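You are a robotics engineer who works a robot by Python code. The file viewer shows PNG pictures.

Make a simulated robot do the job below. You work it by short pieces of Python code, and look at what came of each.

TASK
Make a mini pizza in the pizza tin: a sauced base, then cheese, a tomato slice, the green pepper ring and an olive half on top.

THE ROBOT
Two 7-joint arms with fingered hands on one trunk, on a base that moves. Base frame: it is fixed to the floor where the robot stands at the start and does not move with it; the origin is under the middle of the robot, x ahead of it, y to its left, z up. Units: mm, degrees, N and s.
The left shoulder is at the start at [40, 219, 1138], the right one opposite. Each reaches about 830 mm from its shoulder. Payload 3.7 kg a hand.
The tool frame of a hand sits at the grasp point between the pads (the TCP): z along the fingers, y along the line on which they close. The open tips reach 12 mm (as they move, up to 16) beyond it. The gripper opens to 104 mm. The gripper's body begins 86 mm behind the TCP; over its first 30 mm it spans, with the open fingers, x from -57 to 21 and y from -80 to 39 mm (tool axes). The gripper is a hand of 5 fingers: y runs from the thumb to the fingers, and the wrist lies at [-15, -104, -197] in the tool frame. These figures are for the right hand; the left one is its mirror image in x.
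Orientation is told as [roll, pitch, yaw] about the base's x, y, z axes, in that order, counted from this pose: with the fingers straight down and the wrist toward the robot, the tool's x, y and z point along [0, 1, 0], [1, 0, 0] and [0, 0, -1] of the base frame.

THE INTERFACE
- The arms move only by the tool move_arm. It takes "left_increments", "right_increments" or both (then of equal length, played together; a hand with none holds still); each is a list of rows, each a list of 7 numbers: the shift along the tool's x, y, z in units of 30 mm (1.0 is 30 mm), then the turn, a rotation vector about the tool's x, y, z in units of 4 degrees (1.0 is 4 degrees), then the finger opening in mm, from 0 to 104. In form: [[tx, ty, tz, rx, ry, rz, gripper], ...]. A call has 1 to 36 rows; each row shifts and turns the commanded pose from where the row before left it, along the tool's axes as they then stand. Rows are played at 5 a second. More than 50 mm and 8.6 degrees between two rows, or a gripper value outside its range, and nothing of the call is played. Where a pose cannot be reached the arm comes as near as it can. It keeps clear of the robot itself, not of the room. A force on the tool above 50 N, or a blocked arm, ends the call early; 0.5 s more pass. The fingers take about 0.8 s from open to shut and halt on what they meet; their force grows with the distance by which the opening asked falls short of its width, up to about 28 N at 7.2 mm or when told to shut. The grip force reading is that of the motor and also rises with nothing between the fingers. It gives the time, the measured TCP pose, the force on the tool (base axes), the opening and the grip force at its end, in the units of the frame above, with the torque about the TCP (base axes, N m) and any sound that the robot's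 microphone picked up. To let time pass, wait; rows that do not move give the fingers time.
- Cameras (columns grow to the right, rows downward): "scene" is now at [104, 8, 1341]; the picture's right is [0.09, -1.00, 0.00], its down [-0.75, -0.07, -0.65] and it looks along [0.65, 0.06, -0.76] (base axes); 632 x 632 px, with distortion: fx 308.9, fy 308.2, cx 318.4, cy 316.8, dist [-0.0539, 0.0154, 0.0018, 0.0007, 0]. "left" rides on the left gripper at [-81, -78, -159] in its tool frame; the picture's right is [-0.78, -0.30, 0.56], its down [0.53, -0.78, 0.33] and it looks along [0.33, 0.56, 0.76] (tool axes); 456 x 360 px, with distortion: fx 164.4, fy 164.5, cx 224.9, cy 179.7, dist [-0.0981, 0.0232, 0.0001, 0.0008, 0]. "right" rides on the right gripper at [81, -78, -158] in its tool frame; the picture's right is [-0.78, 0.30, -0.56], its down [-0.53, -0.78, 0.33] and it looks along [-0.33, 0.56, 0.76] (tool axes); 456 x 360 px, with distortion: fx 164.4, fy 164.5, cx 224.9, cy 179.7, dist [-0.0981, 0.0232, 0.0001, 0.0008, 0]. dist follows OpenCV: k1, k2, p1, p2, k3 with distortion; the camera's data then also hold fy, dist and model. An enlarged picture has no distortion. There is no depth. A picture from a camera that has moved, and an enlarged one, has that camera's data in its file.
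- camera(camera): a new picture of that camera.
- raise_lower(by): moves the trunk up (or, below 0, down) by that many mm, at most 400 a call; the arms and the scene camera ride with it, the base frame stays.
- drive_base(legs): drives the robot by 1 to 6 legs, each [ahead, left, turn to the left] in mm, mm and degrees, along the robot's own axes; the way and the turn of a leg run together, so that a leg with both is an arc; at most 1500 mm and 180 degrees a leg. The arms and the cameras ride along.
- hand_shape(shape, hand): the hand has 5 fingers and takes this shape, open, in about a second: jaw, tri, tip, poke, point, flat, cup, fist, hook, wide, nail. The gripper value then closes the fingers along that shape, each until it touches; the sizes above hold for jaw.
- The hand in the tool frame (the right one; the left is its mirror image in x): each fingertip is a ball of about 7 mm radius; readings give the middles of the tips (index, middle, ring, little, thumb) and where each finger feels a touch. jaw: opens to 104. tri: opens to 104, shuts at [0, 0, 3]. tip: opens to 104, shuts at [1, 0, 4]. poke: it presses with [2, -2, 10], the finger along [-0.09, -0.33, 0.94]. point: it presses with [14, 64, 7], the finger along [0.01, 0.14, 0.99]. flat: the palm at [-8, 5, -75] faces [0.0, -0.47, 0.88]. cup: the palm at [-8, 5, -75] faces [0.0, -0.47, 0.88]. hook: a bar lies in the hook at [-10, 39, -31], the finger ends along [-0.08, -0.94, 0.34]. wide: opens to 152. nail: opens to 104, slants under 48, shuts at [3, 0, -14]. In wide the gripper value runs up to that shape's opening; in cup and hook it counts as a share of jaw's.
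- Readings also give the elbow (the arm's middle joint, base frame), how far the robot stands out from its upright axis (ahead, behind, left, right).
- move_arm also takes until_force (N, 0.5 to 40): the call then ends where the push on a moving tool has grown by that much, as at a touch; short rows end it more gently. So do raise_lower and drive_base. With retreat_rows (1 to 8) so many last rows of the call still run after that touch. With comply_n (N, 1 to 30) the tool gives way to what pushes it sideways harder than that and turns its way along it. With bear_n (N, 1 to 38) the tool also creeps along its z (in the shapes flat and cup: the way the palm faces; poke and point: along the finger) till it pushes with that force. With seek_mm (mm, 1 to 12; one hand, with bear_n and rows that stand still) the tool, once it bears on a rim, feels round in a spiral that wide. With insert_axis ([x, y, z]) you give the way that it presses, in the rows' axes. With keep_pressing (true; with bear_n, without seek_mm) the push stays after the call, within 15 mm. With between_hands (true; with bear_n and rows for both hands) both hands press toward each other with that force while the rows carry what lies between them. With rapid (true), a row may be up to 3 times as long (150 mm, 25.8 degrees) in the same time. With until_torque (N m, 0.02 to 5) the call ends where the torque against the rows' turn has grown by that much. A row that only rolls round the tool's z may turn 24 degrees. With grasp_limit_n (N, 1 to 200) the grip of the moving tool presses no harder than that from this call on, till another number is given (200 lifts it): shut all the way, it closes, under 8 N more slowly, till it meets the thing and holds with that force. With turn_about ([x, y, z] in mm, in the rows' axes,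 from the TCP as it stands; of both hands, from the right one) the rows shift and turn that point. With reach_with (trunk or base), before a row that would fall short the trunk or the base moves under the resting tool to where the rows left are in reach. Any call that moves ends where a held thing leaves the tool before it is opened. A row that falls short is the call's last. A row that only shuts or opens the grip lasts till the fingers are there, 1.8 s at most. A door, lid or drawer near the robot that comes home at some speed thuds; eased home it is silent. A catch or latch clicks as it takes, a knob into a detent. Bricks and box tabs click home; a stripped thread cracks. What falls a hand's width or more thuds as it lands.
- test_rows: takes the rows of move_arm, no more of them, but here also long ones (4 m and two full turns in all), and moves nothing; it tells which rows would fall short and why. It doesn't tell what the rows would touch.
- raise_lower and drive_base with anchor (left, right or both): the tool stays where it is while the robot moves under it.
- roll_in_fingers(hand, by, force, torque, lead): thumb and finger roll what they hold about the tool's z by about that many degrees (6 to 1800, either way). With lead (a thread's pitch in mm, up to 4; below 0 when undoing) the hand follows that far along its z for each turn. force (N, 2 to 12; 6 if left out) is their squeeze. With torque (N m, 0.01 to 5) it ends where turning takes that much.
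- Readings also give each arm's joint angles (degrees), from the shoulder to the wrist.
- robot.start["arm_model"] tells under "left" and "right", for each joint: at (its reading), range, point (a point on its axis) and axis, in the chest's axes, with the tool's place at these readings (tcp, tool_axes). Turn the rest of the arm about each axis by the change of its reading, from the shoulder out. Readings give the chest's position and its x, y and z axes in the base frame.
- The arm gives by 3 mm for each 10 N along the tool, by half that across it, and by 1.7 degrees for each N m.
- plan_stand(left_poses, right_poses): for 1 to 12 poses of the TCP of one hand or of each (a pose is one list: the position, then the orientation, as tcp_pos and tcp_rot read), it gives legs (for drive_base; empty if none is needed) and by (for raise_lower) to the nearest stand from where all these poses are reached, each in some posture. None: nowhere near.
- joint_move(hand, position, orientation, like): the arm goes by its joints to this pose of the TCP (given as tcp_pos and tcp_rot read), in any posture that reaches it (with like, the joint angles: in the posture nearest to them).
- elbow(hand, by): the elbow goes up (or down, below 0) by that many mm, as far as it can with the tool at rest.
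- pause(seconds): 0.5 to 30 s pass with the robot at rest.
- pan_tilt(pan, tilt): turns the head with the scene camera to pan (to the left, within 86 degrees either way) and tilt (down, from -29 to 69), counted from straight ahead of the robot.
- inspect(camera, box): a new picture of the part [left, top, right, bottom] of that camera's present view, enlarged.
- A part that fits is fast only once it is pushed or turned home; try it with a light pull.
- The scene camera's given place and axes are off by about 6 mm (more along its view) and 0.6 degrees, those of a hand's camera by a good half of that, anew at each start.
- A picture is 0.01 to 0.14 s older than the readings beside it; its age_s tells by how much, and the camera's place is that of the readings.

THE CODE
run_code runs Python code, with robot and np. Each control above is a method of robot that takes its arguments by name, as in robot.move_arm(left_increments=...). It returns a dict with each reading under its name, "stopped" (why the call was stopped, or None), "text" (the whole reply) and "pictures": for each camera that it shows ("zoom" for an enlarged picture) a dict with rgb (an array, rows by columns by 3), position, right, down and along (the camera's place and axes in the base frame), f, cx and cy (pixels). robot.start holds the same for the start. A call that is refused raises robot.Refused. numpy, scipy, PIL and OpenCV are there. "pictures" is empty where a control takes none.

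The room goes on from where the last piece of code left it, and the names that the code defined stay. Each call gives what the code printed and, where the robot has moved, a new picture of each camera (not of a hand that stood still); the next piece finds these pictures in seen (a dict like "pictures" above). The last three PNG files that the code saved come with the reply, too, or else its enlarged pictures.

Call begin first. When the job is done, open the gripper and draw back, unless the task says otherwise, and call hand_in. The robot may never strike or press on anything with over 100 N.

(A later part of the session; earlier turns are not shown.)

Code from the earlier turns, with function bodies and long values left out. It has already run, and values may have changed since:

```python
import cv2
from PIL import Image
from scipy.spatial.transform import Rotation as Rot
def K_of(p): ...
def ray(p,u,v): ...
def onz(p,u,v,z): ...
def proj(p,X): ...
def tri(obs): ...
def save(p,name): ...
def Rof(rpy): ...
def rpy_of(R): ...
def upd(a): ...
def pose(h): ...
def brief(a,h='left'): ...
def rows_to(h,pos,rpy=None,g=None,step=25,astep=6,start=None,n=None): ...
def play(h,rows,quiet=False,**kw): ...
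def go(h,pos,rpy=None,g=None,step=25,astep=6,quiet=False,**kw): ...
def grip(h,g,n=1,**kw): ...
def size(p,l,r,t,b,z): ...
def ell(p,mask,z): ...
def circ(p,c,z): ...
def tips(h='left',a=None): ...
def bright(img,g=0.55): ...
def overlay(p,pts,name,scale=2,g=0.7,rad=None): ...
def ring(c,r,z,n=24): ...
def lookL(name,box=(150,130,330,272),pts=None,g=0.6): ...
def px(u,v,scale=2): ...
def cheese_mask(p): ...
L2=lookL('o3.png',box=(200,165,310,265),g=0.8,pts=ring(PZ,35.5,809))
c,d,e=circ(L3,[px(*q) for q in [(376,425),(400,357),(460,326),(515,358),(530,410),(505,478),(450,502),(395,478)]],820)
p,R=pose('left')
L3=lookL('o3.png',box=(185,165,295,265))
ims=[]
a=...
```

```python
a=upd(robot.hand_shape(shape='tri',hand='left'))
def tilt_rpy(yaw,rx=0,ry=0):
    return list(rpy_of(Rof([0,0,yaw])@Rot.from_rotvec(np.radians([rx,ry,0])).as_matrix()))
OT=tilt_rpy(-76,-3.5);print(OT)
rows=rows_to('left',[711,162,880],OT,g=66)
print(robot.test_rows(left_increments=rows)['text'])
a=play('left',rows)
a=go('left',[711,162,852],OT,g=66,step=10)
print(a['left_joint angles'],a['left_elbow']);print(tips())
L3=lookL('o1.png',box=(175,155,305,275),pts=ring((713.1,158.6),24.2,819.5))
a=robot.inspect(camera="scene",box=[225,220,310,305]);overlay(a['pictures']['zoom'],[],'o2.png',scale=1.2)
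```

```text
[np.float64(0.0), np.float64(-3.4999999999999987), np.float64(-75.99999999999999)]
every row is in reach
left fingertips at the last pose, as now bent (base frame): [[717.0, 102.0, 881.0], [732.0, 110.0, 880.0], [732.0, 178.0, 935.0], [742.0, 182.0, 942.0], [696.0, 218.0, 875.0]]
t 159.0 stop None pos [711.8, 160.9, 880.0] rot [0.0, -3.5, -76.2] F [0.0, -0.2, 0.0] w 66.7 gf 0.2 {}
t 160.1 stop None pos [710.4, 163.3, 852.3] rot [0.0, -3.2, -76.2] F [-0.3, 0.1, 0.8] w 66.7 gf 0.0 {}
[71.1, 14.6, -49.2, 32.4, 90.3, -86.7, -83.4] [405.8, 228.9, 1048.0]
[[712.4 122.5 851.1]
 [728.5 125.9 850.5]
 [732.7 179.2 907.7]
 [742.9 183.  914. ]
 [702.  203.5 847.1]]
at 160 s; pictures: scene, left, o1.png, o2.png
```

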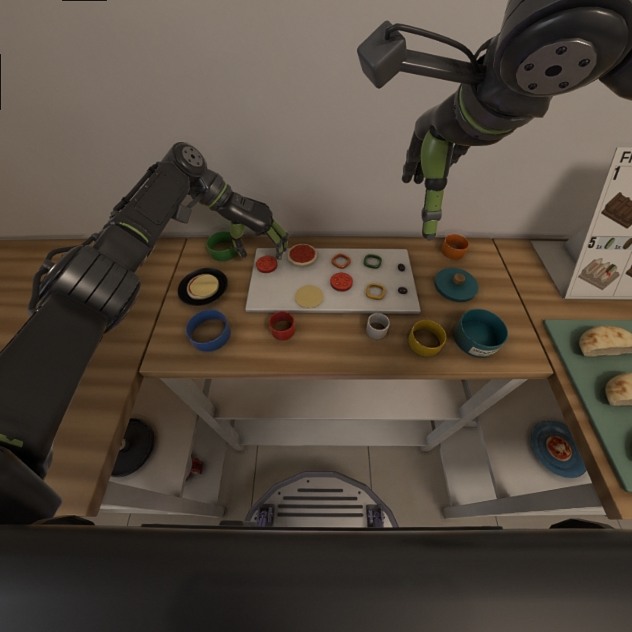

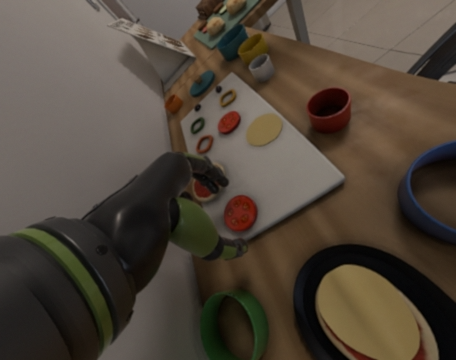

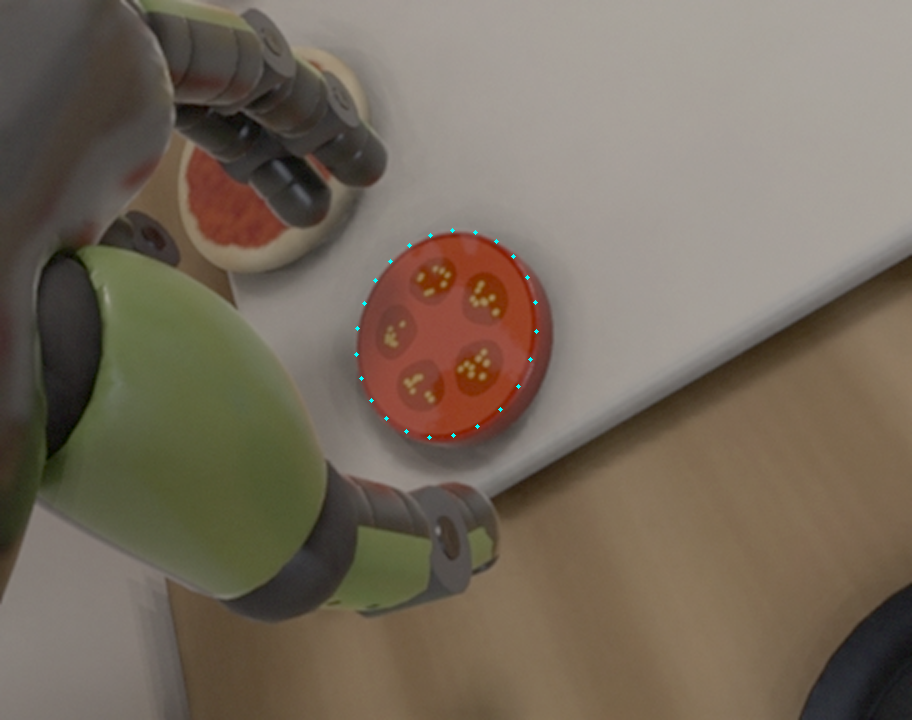

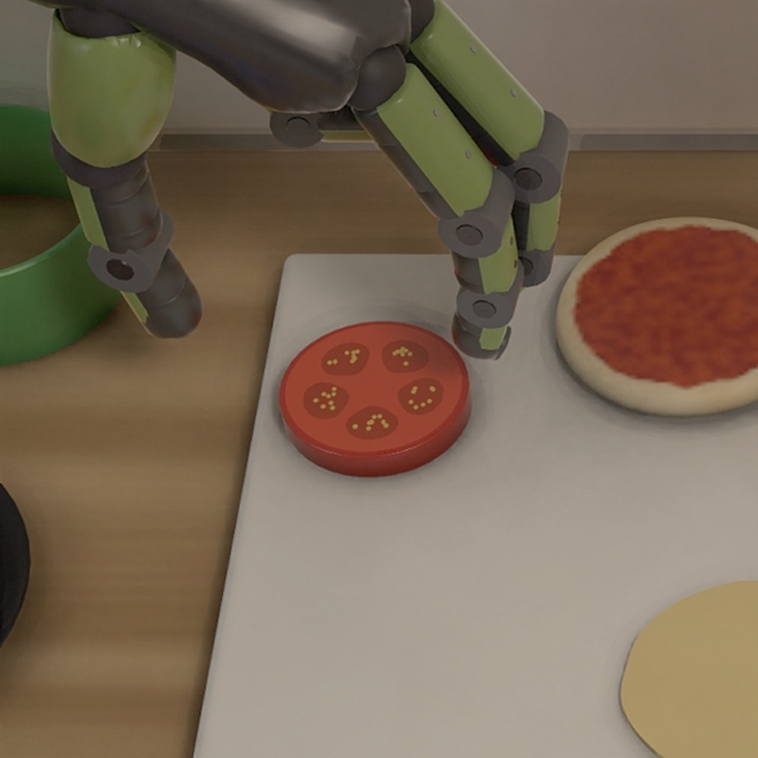

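```python
e1=onz(L3,*px(520,474),811);e2=onz(L3,*px(900,250),811)
print(e1,e2)
dv=(e2-e1)[:2];dv/=np.linalg.norm(dv);nl=np.array([dv[1],-dv[0]]);print(nl,'dist of tomato centre to the edge',(e1[:2]-np.array([713,158.8]))@nl)
yt=Rof(OT)[:,1]
T=np.array([712.8,158.8,0])-np.r_[yt[:2],0]*7.0
print(T)
a=go('left',[T[0],T[1],833],OT,g=68,step=6,until_force=2)
if not a['stopped']:
    a=go('left',[T[0],T[1],816],OT,g=68,step=1.2,until_force=1.5)
print(tips())
L3=lookL('o1.png',box=(175,155,305,275),pts=ring((713.1,158.6),24.2,819.5))
a=robot.inspect(camera="scene",box=[225,220,310,305]);overlay(a['pictures']['zoom'],[],'o2.png',scale=1.2)
```

```text
[702.5 191.8 811. ] [617.9 165.3 811. ]
[-0.3  1. ] dist of tomato centre to the edge 34.66884479508496
[711.1 165.6   0. ]
t 162.0 stop None pos [709.2, 164.7, 833.5] rot [0.0, -3.8, -75.6] F [-0.6, 0.4, 0.6] w 70.2 gf 0.1 {}
t 165.0 stop stopped in row 12 (left hand): the force on the tool changed by as much as was asked; the commanded pose now lies on the row's line, as far along as the tool got pos [711.1, 165.4, 820.9] rot [0.0, -3.9, -75.6] F [-0.4, -0.1, 0.4] w 70.9 gf 0.0 {}
[[713.1 123.  819.1]
 [729.6 128.  820.3]
 [733.  182.2 876.2]
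 [743.2 186.2 882.4]
 [700.5 206.  815. ]]
at 165 s; pictures: scene, left, o1.png, o2.png
```

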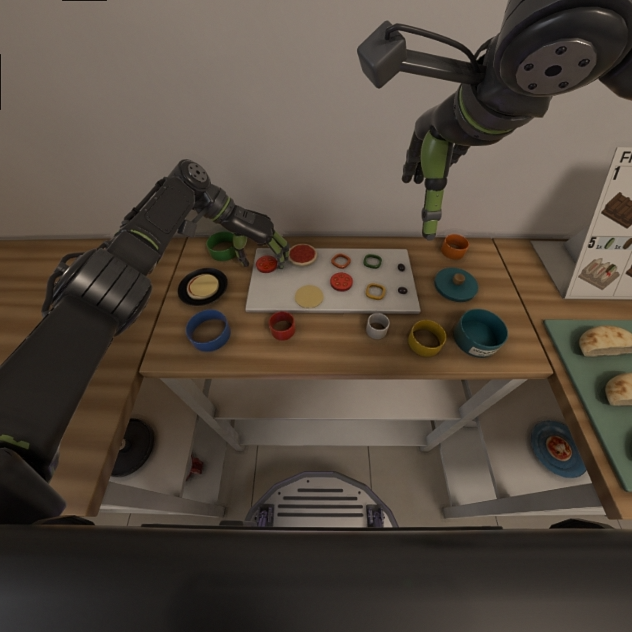

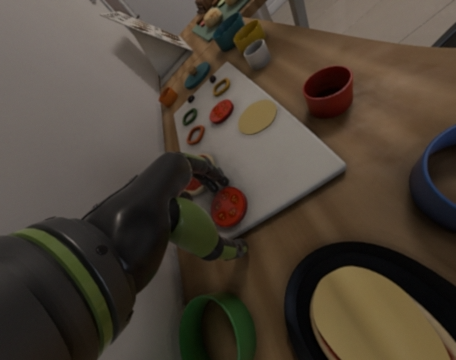

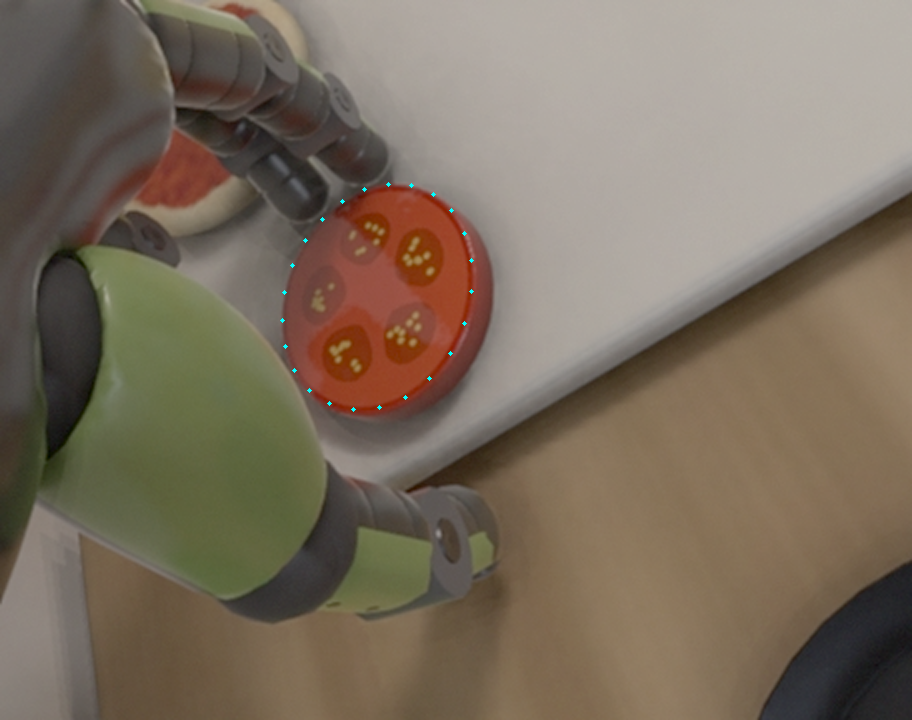

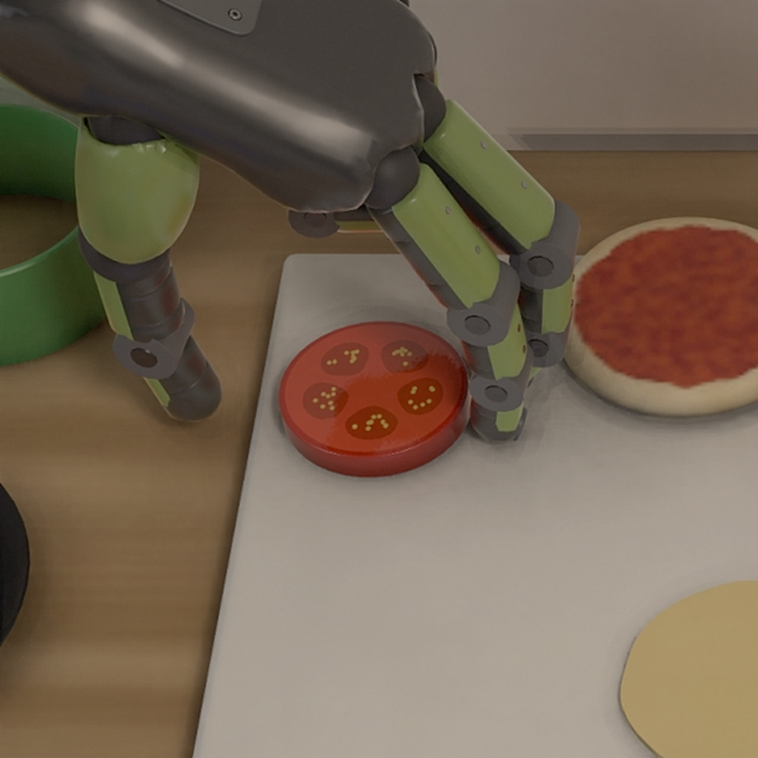

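```python
p,R=pose('left')
rows=rows_to('left',p-np.r_[yt[:2],0]*5.5,None,n=4)
for r_,g in zip(rows,(68,64,60,56)): r_[6]=g
a=play('left',rows,grasp_limit_n=4)
a=grip('left',52,grasp_limit_n=4)
L3=lookL('o3.png',box=(175,155,305,275))
a=grip('left',36,n=2,grasp_limit_n=4)
print(a['left_fingertips']);print(tips())
L3=lookL('o1.png',box=(175,155,305,275))
a=robot.inspect(camera="scene",box=[225,220,310,305]);overlay(a['pictures']['zoom'],[],'o2.png',scale=1.2)
```

```text
t 166.2 stop None pos [710.0, 169.8, 820.8] rot [0.1, -3.8, -76.1] F [0.5, -0.3, 1.2] w 53.4 gf 0.1 {'left_touch': [None, [12.0, 33.1, 11.4], None, None, None]}
t 166.9 stop None pos [710.0, 169.7, 820.8] rot [0.1, -3.8, -76.1] F [0.9, -0.3, 1.6] w 49.2 gf 0.1 {'left_mean force': [0.2, 0.18, 1.14], 'left_touch': [[-12.4, 34.0, 11.8], [13.3, 31.6, 12.1], None, None, None], 'right_mean force': [-0.33, 0.01, 0.21]}
t 168.0 stop None pos [710.0, 169.8, 821.1] rot [0.1, -3.8, -76.1] F [0.5, -0.4, 2.4] w 45.0 gf 4.1 {'left_mean force': [0.32, -0.53, 2.23], 'left_touch': [[-10.1, 26.9, 7.2], [8.1, 25.0, 5.8], None, None, [-1.3, -23.4, 3.4]], 'right_mean force': [-0.09, -0.05, -0.01]}
[[-8.5, 29.8, 4.4], [8.1, 30.2, 4.4], [24.8, -7.7, -61.0], [36.2, -8.4, -66.0], [0.8, -30.0, 3.0]]
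[[709.  138.6 818.7]
 [725.2 142.2 818.7]
 [731.2 187.1 881.5]
 [742.  190.9 886.5]
 [703.6 198.9 816.1]]
at 168 s; pictures: scene, left, o3.png, o1.png, o2.png
```

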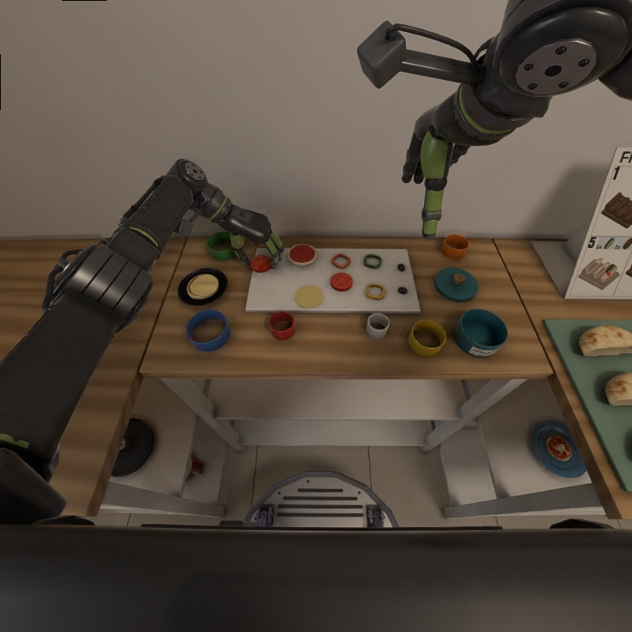

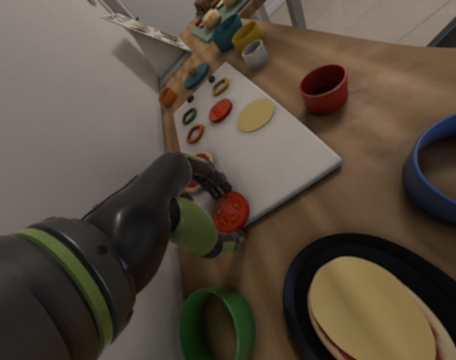

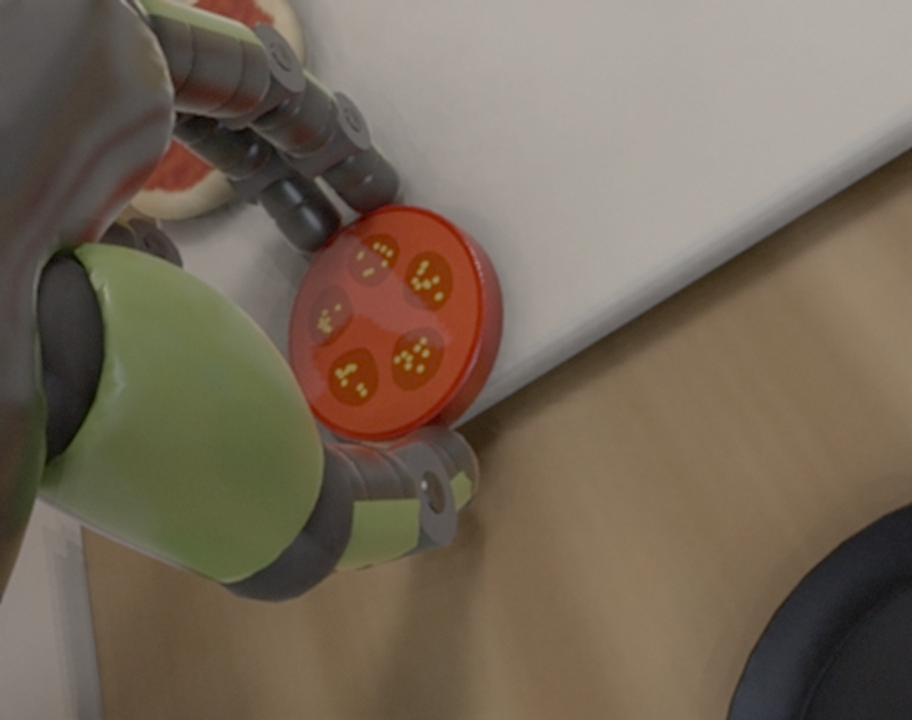

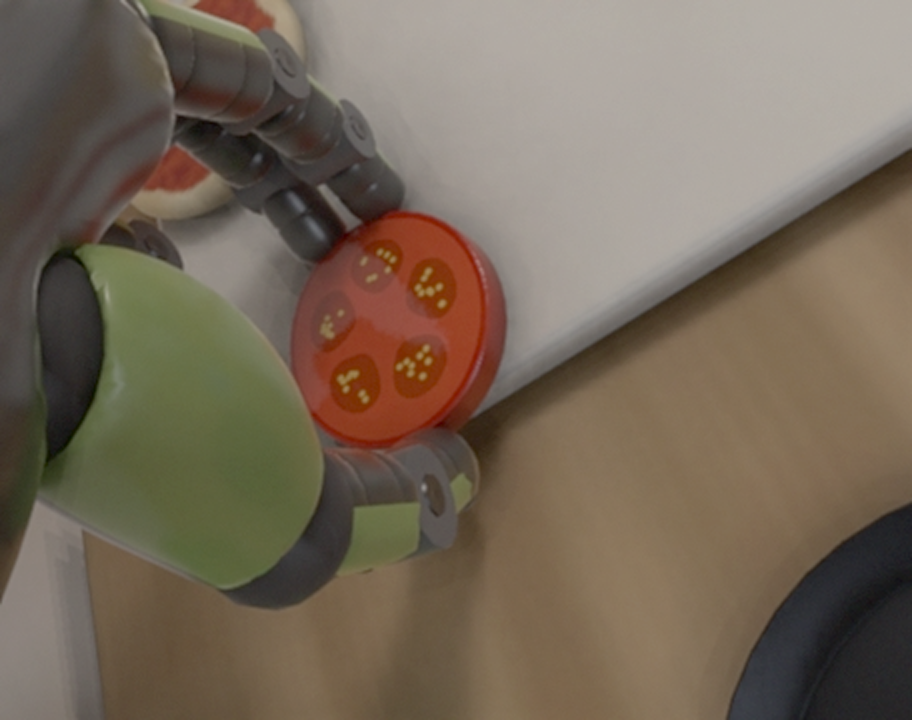

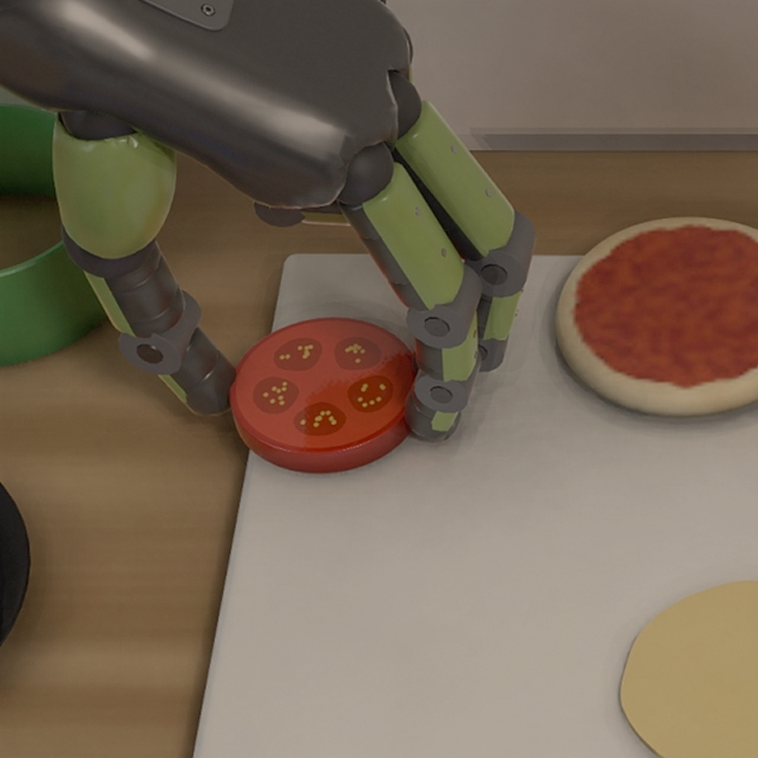

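```python
p,R=pose('left')
a=go('left',p+[0,0,9],step=1.5,grasp_limit_n=4)
L3=lookL('o3.png',box=(175,155,305,275))
a=upd(robot.pause(seconds=3));brief(a)
print(a['left_fingertips'])
L3=lookL('o1.png',box=(175,155,305,275))
a=robot.inspect(camera="scene",box=[225,220,310,305]);overlay(a['pictures']['zoom'],[],'o2.png',scale=1.2)
```

```text
t 169.5 stop None pos [709.9, 170.4, 830.2] rot [0.1, -3.7, -76.1] F [0.3, -0.1, 1.0] w 44.3 gf 4.2 {'left_touch': [[-7.3, 23.9, 5.6], [7.8, 24.3, 3.9], None, None, [-1.5, -23.7, 3.5]]}
t 172.5 stop None pos [710.0, 170.3, 830.1] rot [0.1, -3.7, -76.1] F [0.6, 0.5, -0.3] w 44.3 gf 3.8 {'left_mean force': [0.02, 0.18, -0.27], 'left_touch': [[-8.1, 23.8, 4.5], [6.4, 24.4, 4.0], None, None, [-1.6, -24.0, 3.2]], 'right_mean force': [0.13, 0.05, -0.06]}
[[-8.5, 29.8, 4.4], [8.1, 30.2, 4.4], [24.4, -6.0, -62.3], [36.5, -6.8, -67.2], [0.8, -30.0, 3.0]]
at 173 s; pictures: scene, left, o3.png, o1.png, o2.png
```

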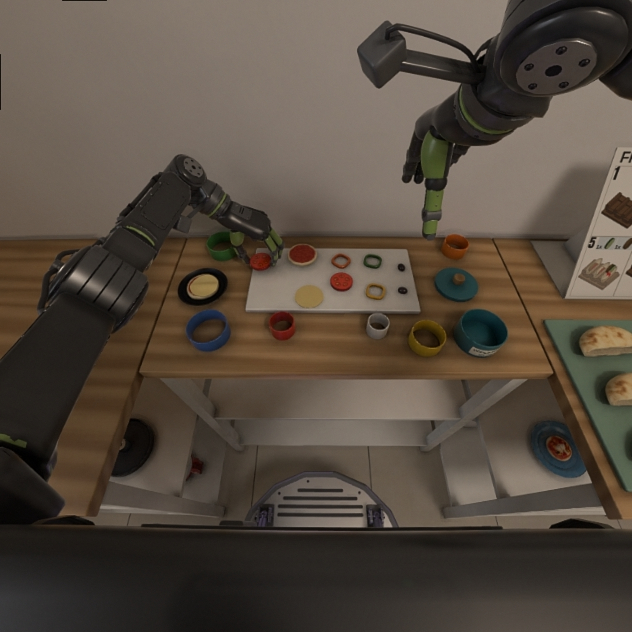

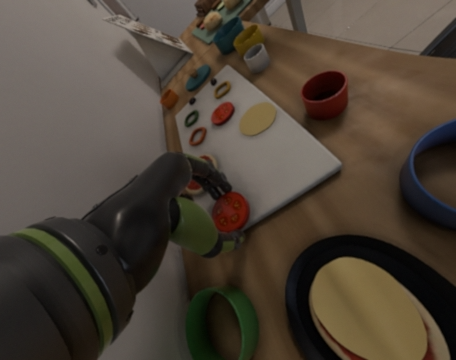

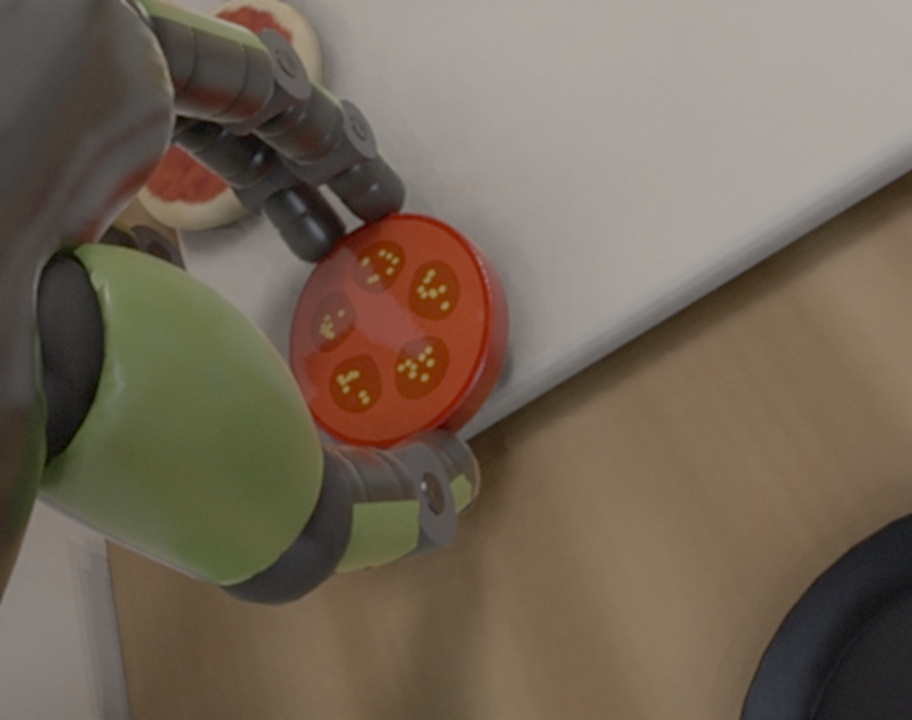

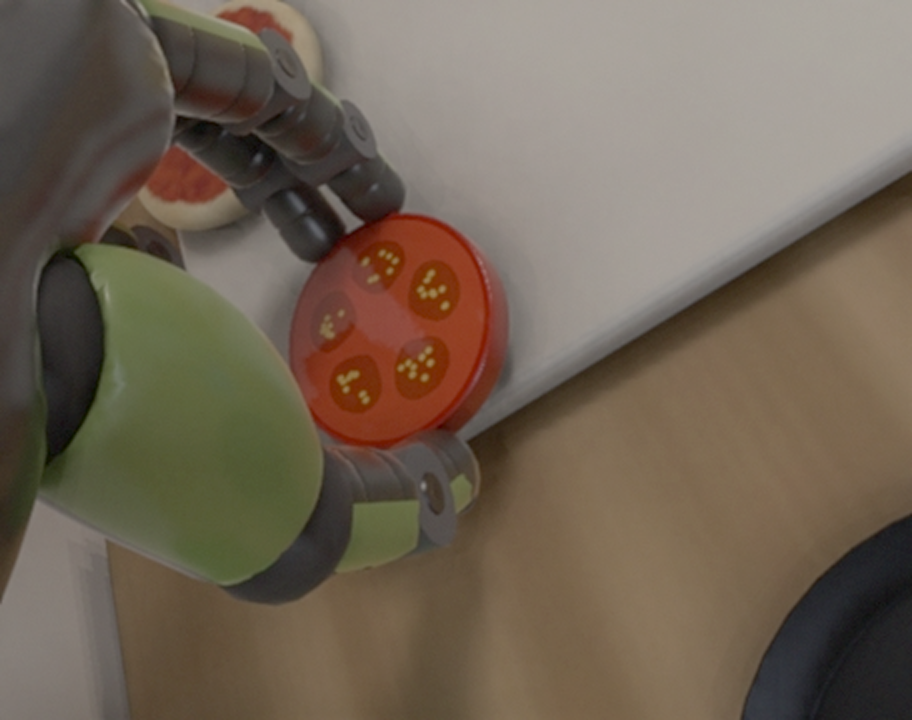

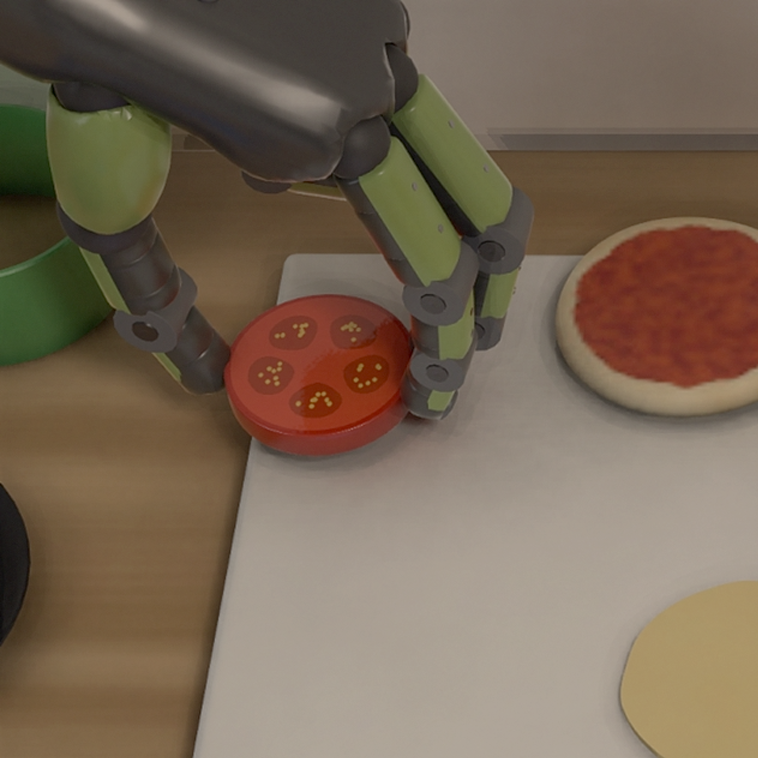

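```python
p,R=pose('left')
ct,d,e=circ(L3,[px(*q) for q in [(290,345),(315,265),(400,213),(465,250),(487,320),(460,400),(375,446)]],828.3);print(ct,d,e,'offset',ct-p[:2])
off=ct-p[:2]
a=go('left',p+[0,0,16],step=4)
TG=np.array([610.8,270.3])
rows=rows_to('left',[TG[0],TG[1],846],OT,step=9)
print(robot.test_rows(left_increments=rows)['text'])
a=play('left',rows)
a=go('left',[TG[0],TG[1],834],OT,step=3)
L3=lookL('o1.png',box=(175,155,305,275),pts=ring((610.9,272.5),35.5,809))
a=robot.inspect(camera="scene",box=[160,240,245,325]);overlay(a['pictures']['zoom'],[],'o2.png',scale=1.2)
```

```text
[710.1 172.7] 48.0 0.38 offset [0.1 2.4]
t 173.6 stop None pos [710.4, 170.5, 845.9] rot [0.0, -3.7, -76.1] F [0.5, -0.3, 0.1] w 44.3 gf 3.8 {'left_touch': [[-8.4, 23.7, 5.2], [7.0, 24.1, 3.8], None, None, [-1.4, -23.2, 3.8]]}
every row is in reach
left fingertips at the last pose, as now bent (base frame): [[609.0, 238.0, 845.0], [626.0, 242.0, 845.0], [632.0, 285.0, 909.0], [644.0, 288.0, 915.0], [603.0, 298.0, 842.0]]
t 177.8 stop None pos [611.0, 270.1, 847.0] rot [-0.1, -3.4, -75.9] F [-0.2, 0.7, -0.3] w 45.1 gf 3.6 {'left_touch': [[-8.6, 23.4, 4.5], [6.8, 23.2, 4.5], None, None, [-0.9, -23.9, 3.2]]}
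t 179.2 stop None pos [611.2, 268.8, 833.6] rot [-0.1, -3.4, -75.9] F [0.5, -0.4, -0.1] w 45.1 gf 4.0 {'left_touch': [[-8.5, 24.1, 4.0], [7.0, 24.2, 4.0], None, None, [-0.1, -23.7, 3.1]]}
at 179 s; pictures: scene, left, o1.png, o2.png
```

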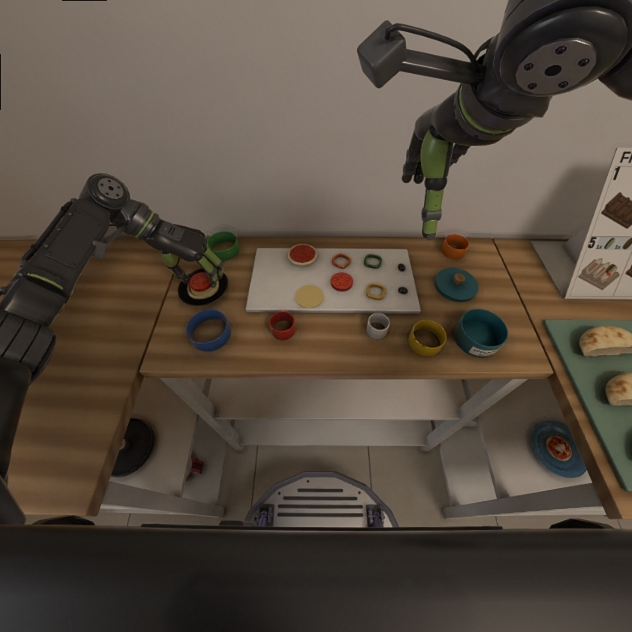

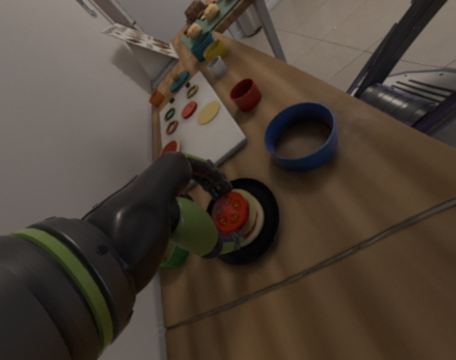

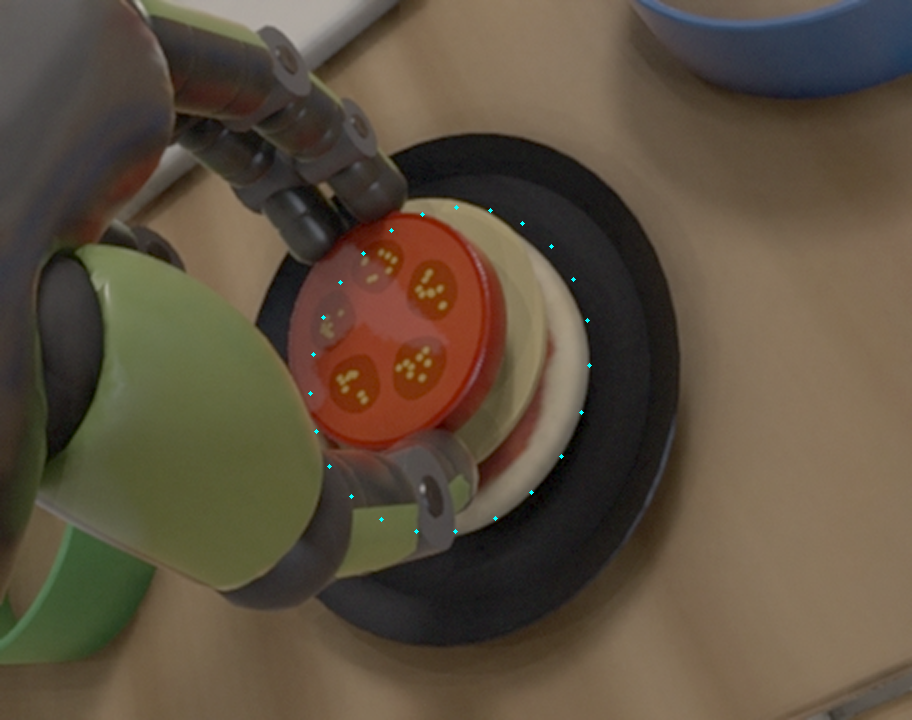

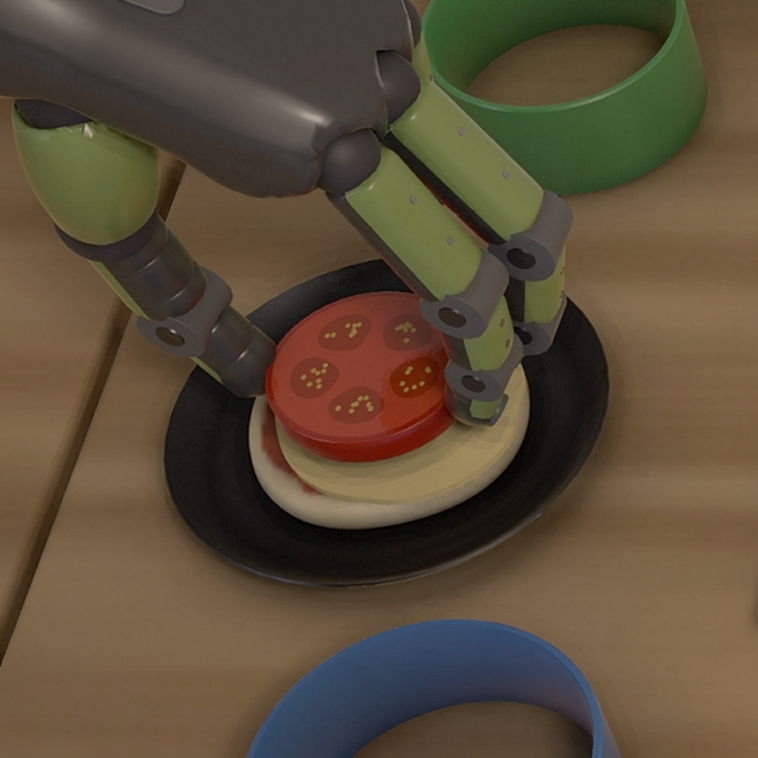

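```python
a=go('left',[610.8,269.3,820],OT,step=1.0,until_force=1.2)
print(tips())
L3=lookL('o1.png',box=(175,155,305,275),pts=ring((610.9,272.5),35.5,809))
a=robot.inspect(camera="scene",box=[160,240,245,325]);overlay(a['pictures']['zoom'],[],'o2.png',scale=1.2)
```

```text
t 181.5 stop stopped in row 9 (left hand): the force on the tool changed by as much as was asked; the commanded pose now lies on the row's line, as far along as the tool got pos [610.4, 269.8, 828.7] rot [-0.1, -3.4, -75.9] F [-0.2, 0.2, 1.7] w 44.5 gf 3.9 {'left_touch': [[-8.6, 24.4, 3.9], [6.5, 24.3, 3.8], None, None, [-1.0, -26.1, 4.4]]}
[[608.7 240.  825.7]
 [625.7 244.  826. ]
 [632.8 285.1 890.8]
 [643.3 289.2 895.3]
 [603.9 298.9 823.9]]
at 182 s; pictures: scene, left, o1.png, o2.png
```

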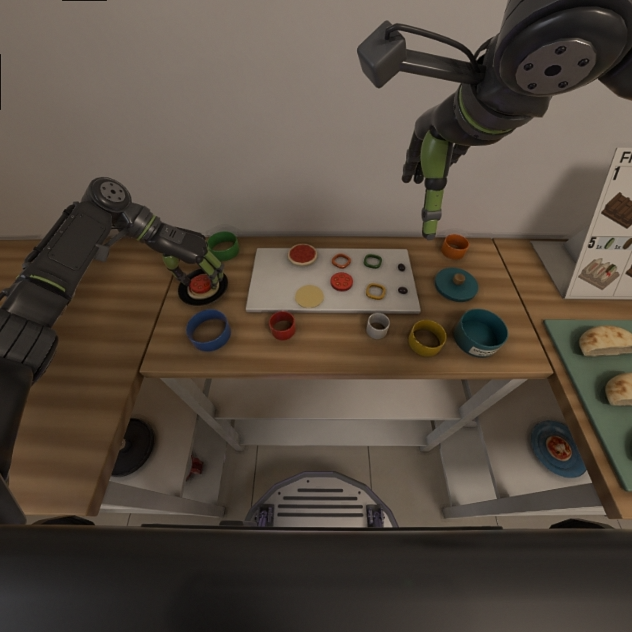

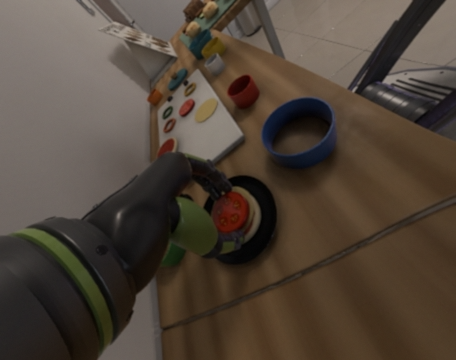

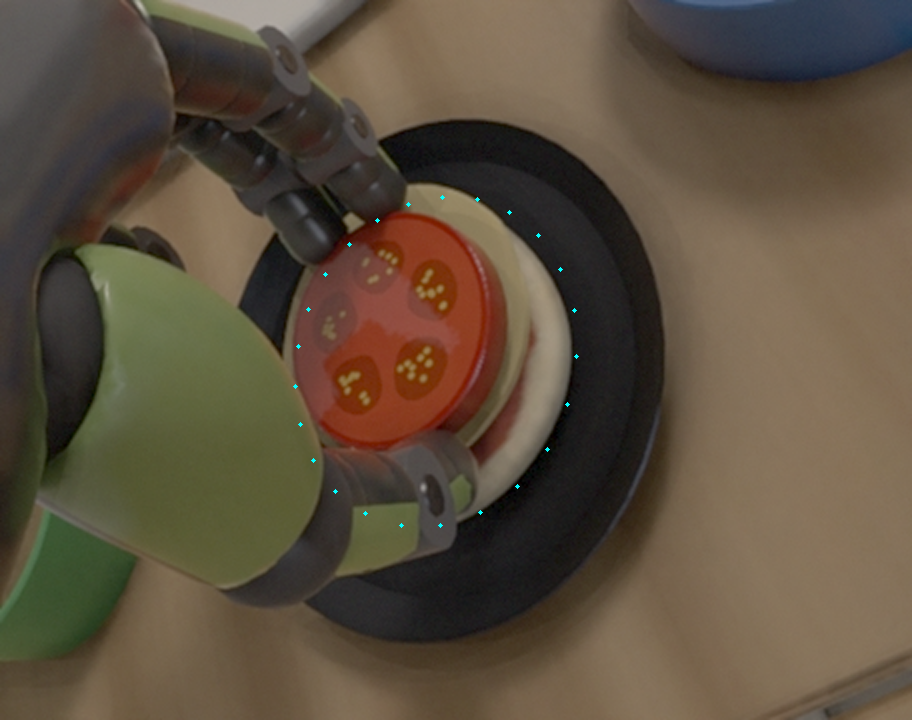

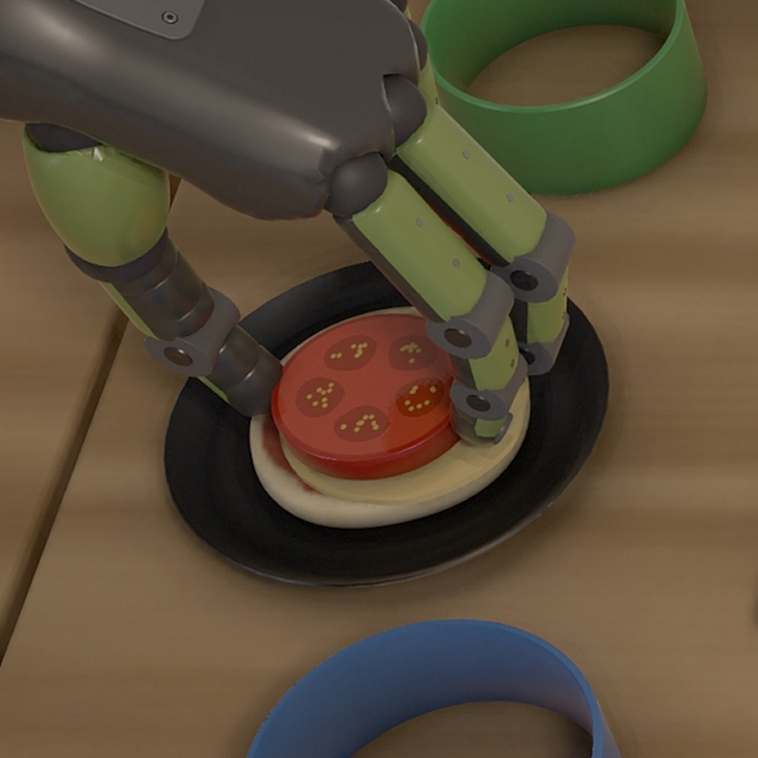

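```python
p,R=pose('left')
a=go('left',[p[0],p[1],828.3],tilt_rpy(-76,-1.2),astep=0.8)
a=play('left',[[0,0,0,0,0,0,g] for g in (48,52,56)])
p,R=pose('left')
a=go('left',p+[0,0,10],step=2.5,g=60)
a=go('left',p+[0,0,50],step=10,g=70)
L3=lookL('o1.png',box=(190,155,320,275),pts=ring((610.9,272.5),35.5,809))
a=robot.inspect(camera="scene",box=[160,240,245,325]);overlay(a['pictures']['zoom'],[],'o2.png',scale=1.2)
```

```text
t 182.7 stop None pos [610.5, 270.1, 828.7] rot [0.2, -1.3, -75.9] F [-0.8, 0.5, -0.3] w 44.4 gf 3.9 {'left_touch': [[-9.0, 23.1, 3.6], [7.4, 24.3, 4.3], None, None, [1.0, -24.4, 3.0]]}
t 184.4 stop None pos [610.6, 269.6, 828.4] rot [0.2, -1.3, -75.9] F [-0.1, -0.8, -0.3] w 54.9 gf 0.0 {'left_mean force': [-0.07, -0.06, -0.08], 'right_mean force': [0.06, 0.03, 0.07]}
t 185.6 stop None pos [610.9, 269.6, 836.5] rot [0.2, -1.3, -75.9] F [0.6, 0.8, -0.3] w 58.5 gf 0.0 {}
t 186.9 stop None pos [610.0, 269.5, 879.1] rot [0.3, -1.3, -75.9] F [0.1, -0.6, 0.0] w 69.7 gf 0.1 {}
at 187 s; pictures: scene, left, o1.png, o2.png
```

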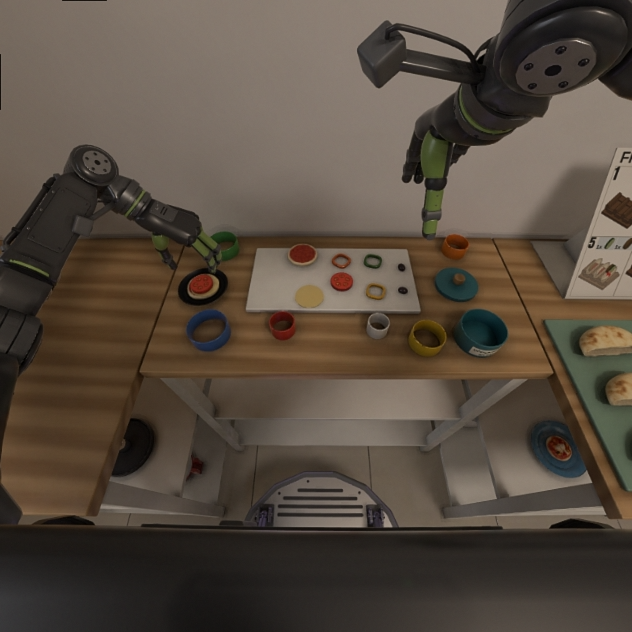

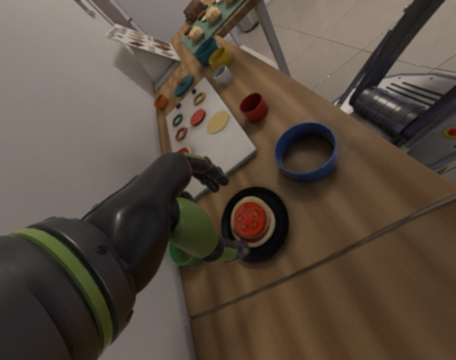

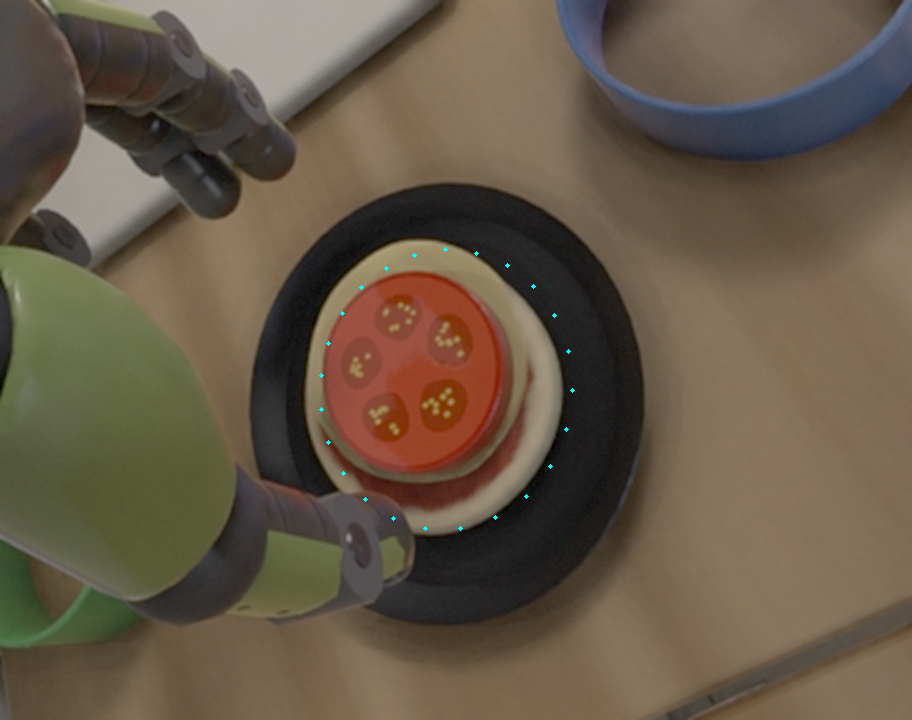

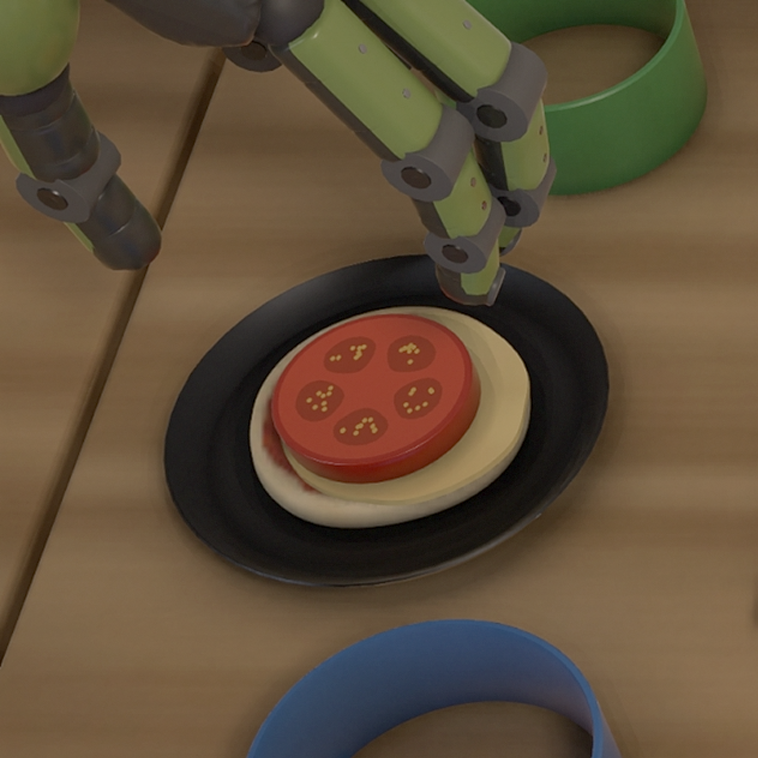

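```python
print('tomato',circ(L3,[px(*q) for q in [(323,385),(345,310),(415,271),(478,300),(503,365),(478,440),(410,472),(350,450)]],824))
print('base',circ(L3,[px(*q) for q in [(562,400),(540,315),(520,490),(430,534),(345,490),(310,430)]],809))
a=go('left',[640,200,900],[0,0,8],g=60)
a=upd(robot.hand_shape(shape='nail',hand='left'))
rows=rows_to('left',[790,-77,880],[0,0,8],g=54)
print(robot.test_rows(left_increments=rows+[[0,0,75/30,0,0,0,54]])['text'])
```

```text
tomato (array([611.2, 271.5]), np.float64(49.5), 0.2)
base (array([614.3, 272.2]), np.float64(72.1), 0.51)
t 190.3 stop None pos [640.2, 200.2, 900.5] rot [0.1, -0.1, 7.9] F [0.2, 0.1, -0.1] w 59.9 gf 0.0 {}
left hand would fall short: row 13 (row 13: the arm would meet the other arm; short by 15.0 mm and 0.0 degrees; another posture of the arm reaches the last pose; with reach_with the robot looks for a place from which the rows are in reach)
left fingertips at the last pose, as now bent (base frame): [[848.0, -69.0, 803.0], [785.0, -68.0, 851.0], [780.0, -53.0, 860.0], [778.0, -42.0, 866.0], [732.0, -85.0, 803.0]]
at 191 s; pictures: scene, left
```

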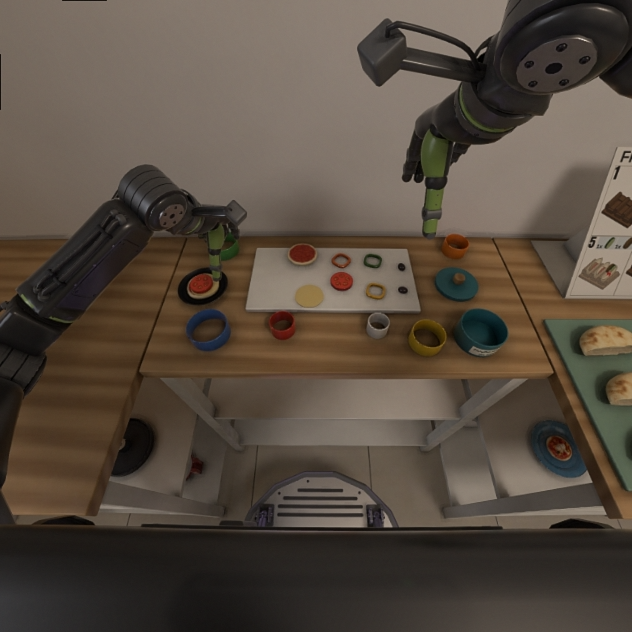

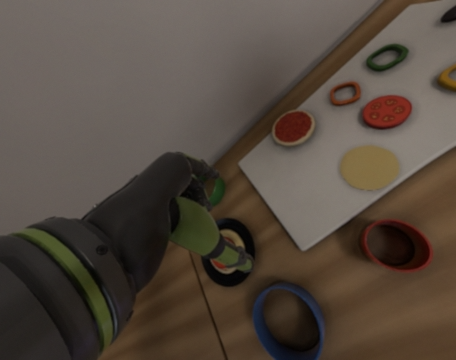

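```python
rows=rows_to('right',[630,-330,1100],[0,0,17],g=104)
print(robot.test_rows(right_increments=rows)['text'])
a=play('right',rows);print(a['right_elbow'],a['stands out'])
rows=rows_to('left',[790,-77,870],[0,0,8],g=54)
t=robot.test_rows(left_increments=rows+[[0,0,62/30,0,0,0,54]])['text'];print(t)
if 'every row' in t:
    a=play('left',rows)
    a=go('left',[790,-77,840],[0,0,8],g=54,step=10)
    print(a['left_joint angles'],a['left_elbow'],a['left_fingertips'])
    L4=lookL('o1.png',box=(185,155,305,265))
```

```text
every row is in reach
right fingertips at the last pose, as now bent (base frame): [[683.0, -308.0, 1098.0], [689.0, -324.0, 1097.0], [694.0, -340.0, 1101.0], [697.0, -355.0, 1120.0], [573.0, -348.0, 1099.0]]
t 194.1 stop None pos [631.0, -332.0, 1099.9] rot [0.0, 0.0, 17.1] F [-0.4, -0.1, -0.6] w 104.0 gf 0.2 {}
[415.8, -618.2, 1180.5] [621.0, 360.0, 488.0, 596.0]
every row is in reach
left fingertips at the last pose, as now bent (base frame): [[846.0, -68.0, 806.0], [785.0, -67.0, 856.0], [779.0, -52.0, 864.0], [777.0, -41.0, 870.0], [731.0, -84.0, 807.0]]
t 198.1 stop None pos [789.5, -76.4, 869.7] rot [-0.3, 0.2, 8.2] F [-0.2, -0.3, 0.6] w 53.7 gf 0.1 {}
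t 199.2 stop None pos [790.9, -76.3, 839.3] rot [-0.1, -0.2, 7.8] F [-0.6, 0.4, -0.6] w 53.7 gf 0.0 {}
[71.8, -9.7, -76.4, 48.5, 36.7, -65.4, 53.2] [444.2, 97.1, 1046.4] [[-0.3, 33.7, -9.0], [9.1, -3.8, -47.1], [25.3, -7.7, -55.4], [36.0, -7.8, -62.1], [-0.3, -34.3, -10.6]]
at 199 s; pictures: scene, right, left, o1.png
```

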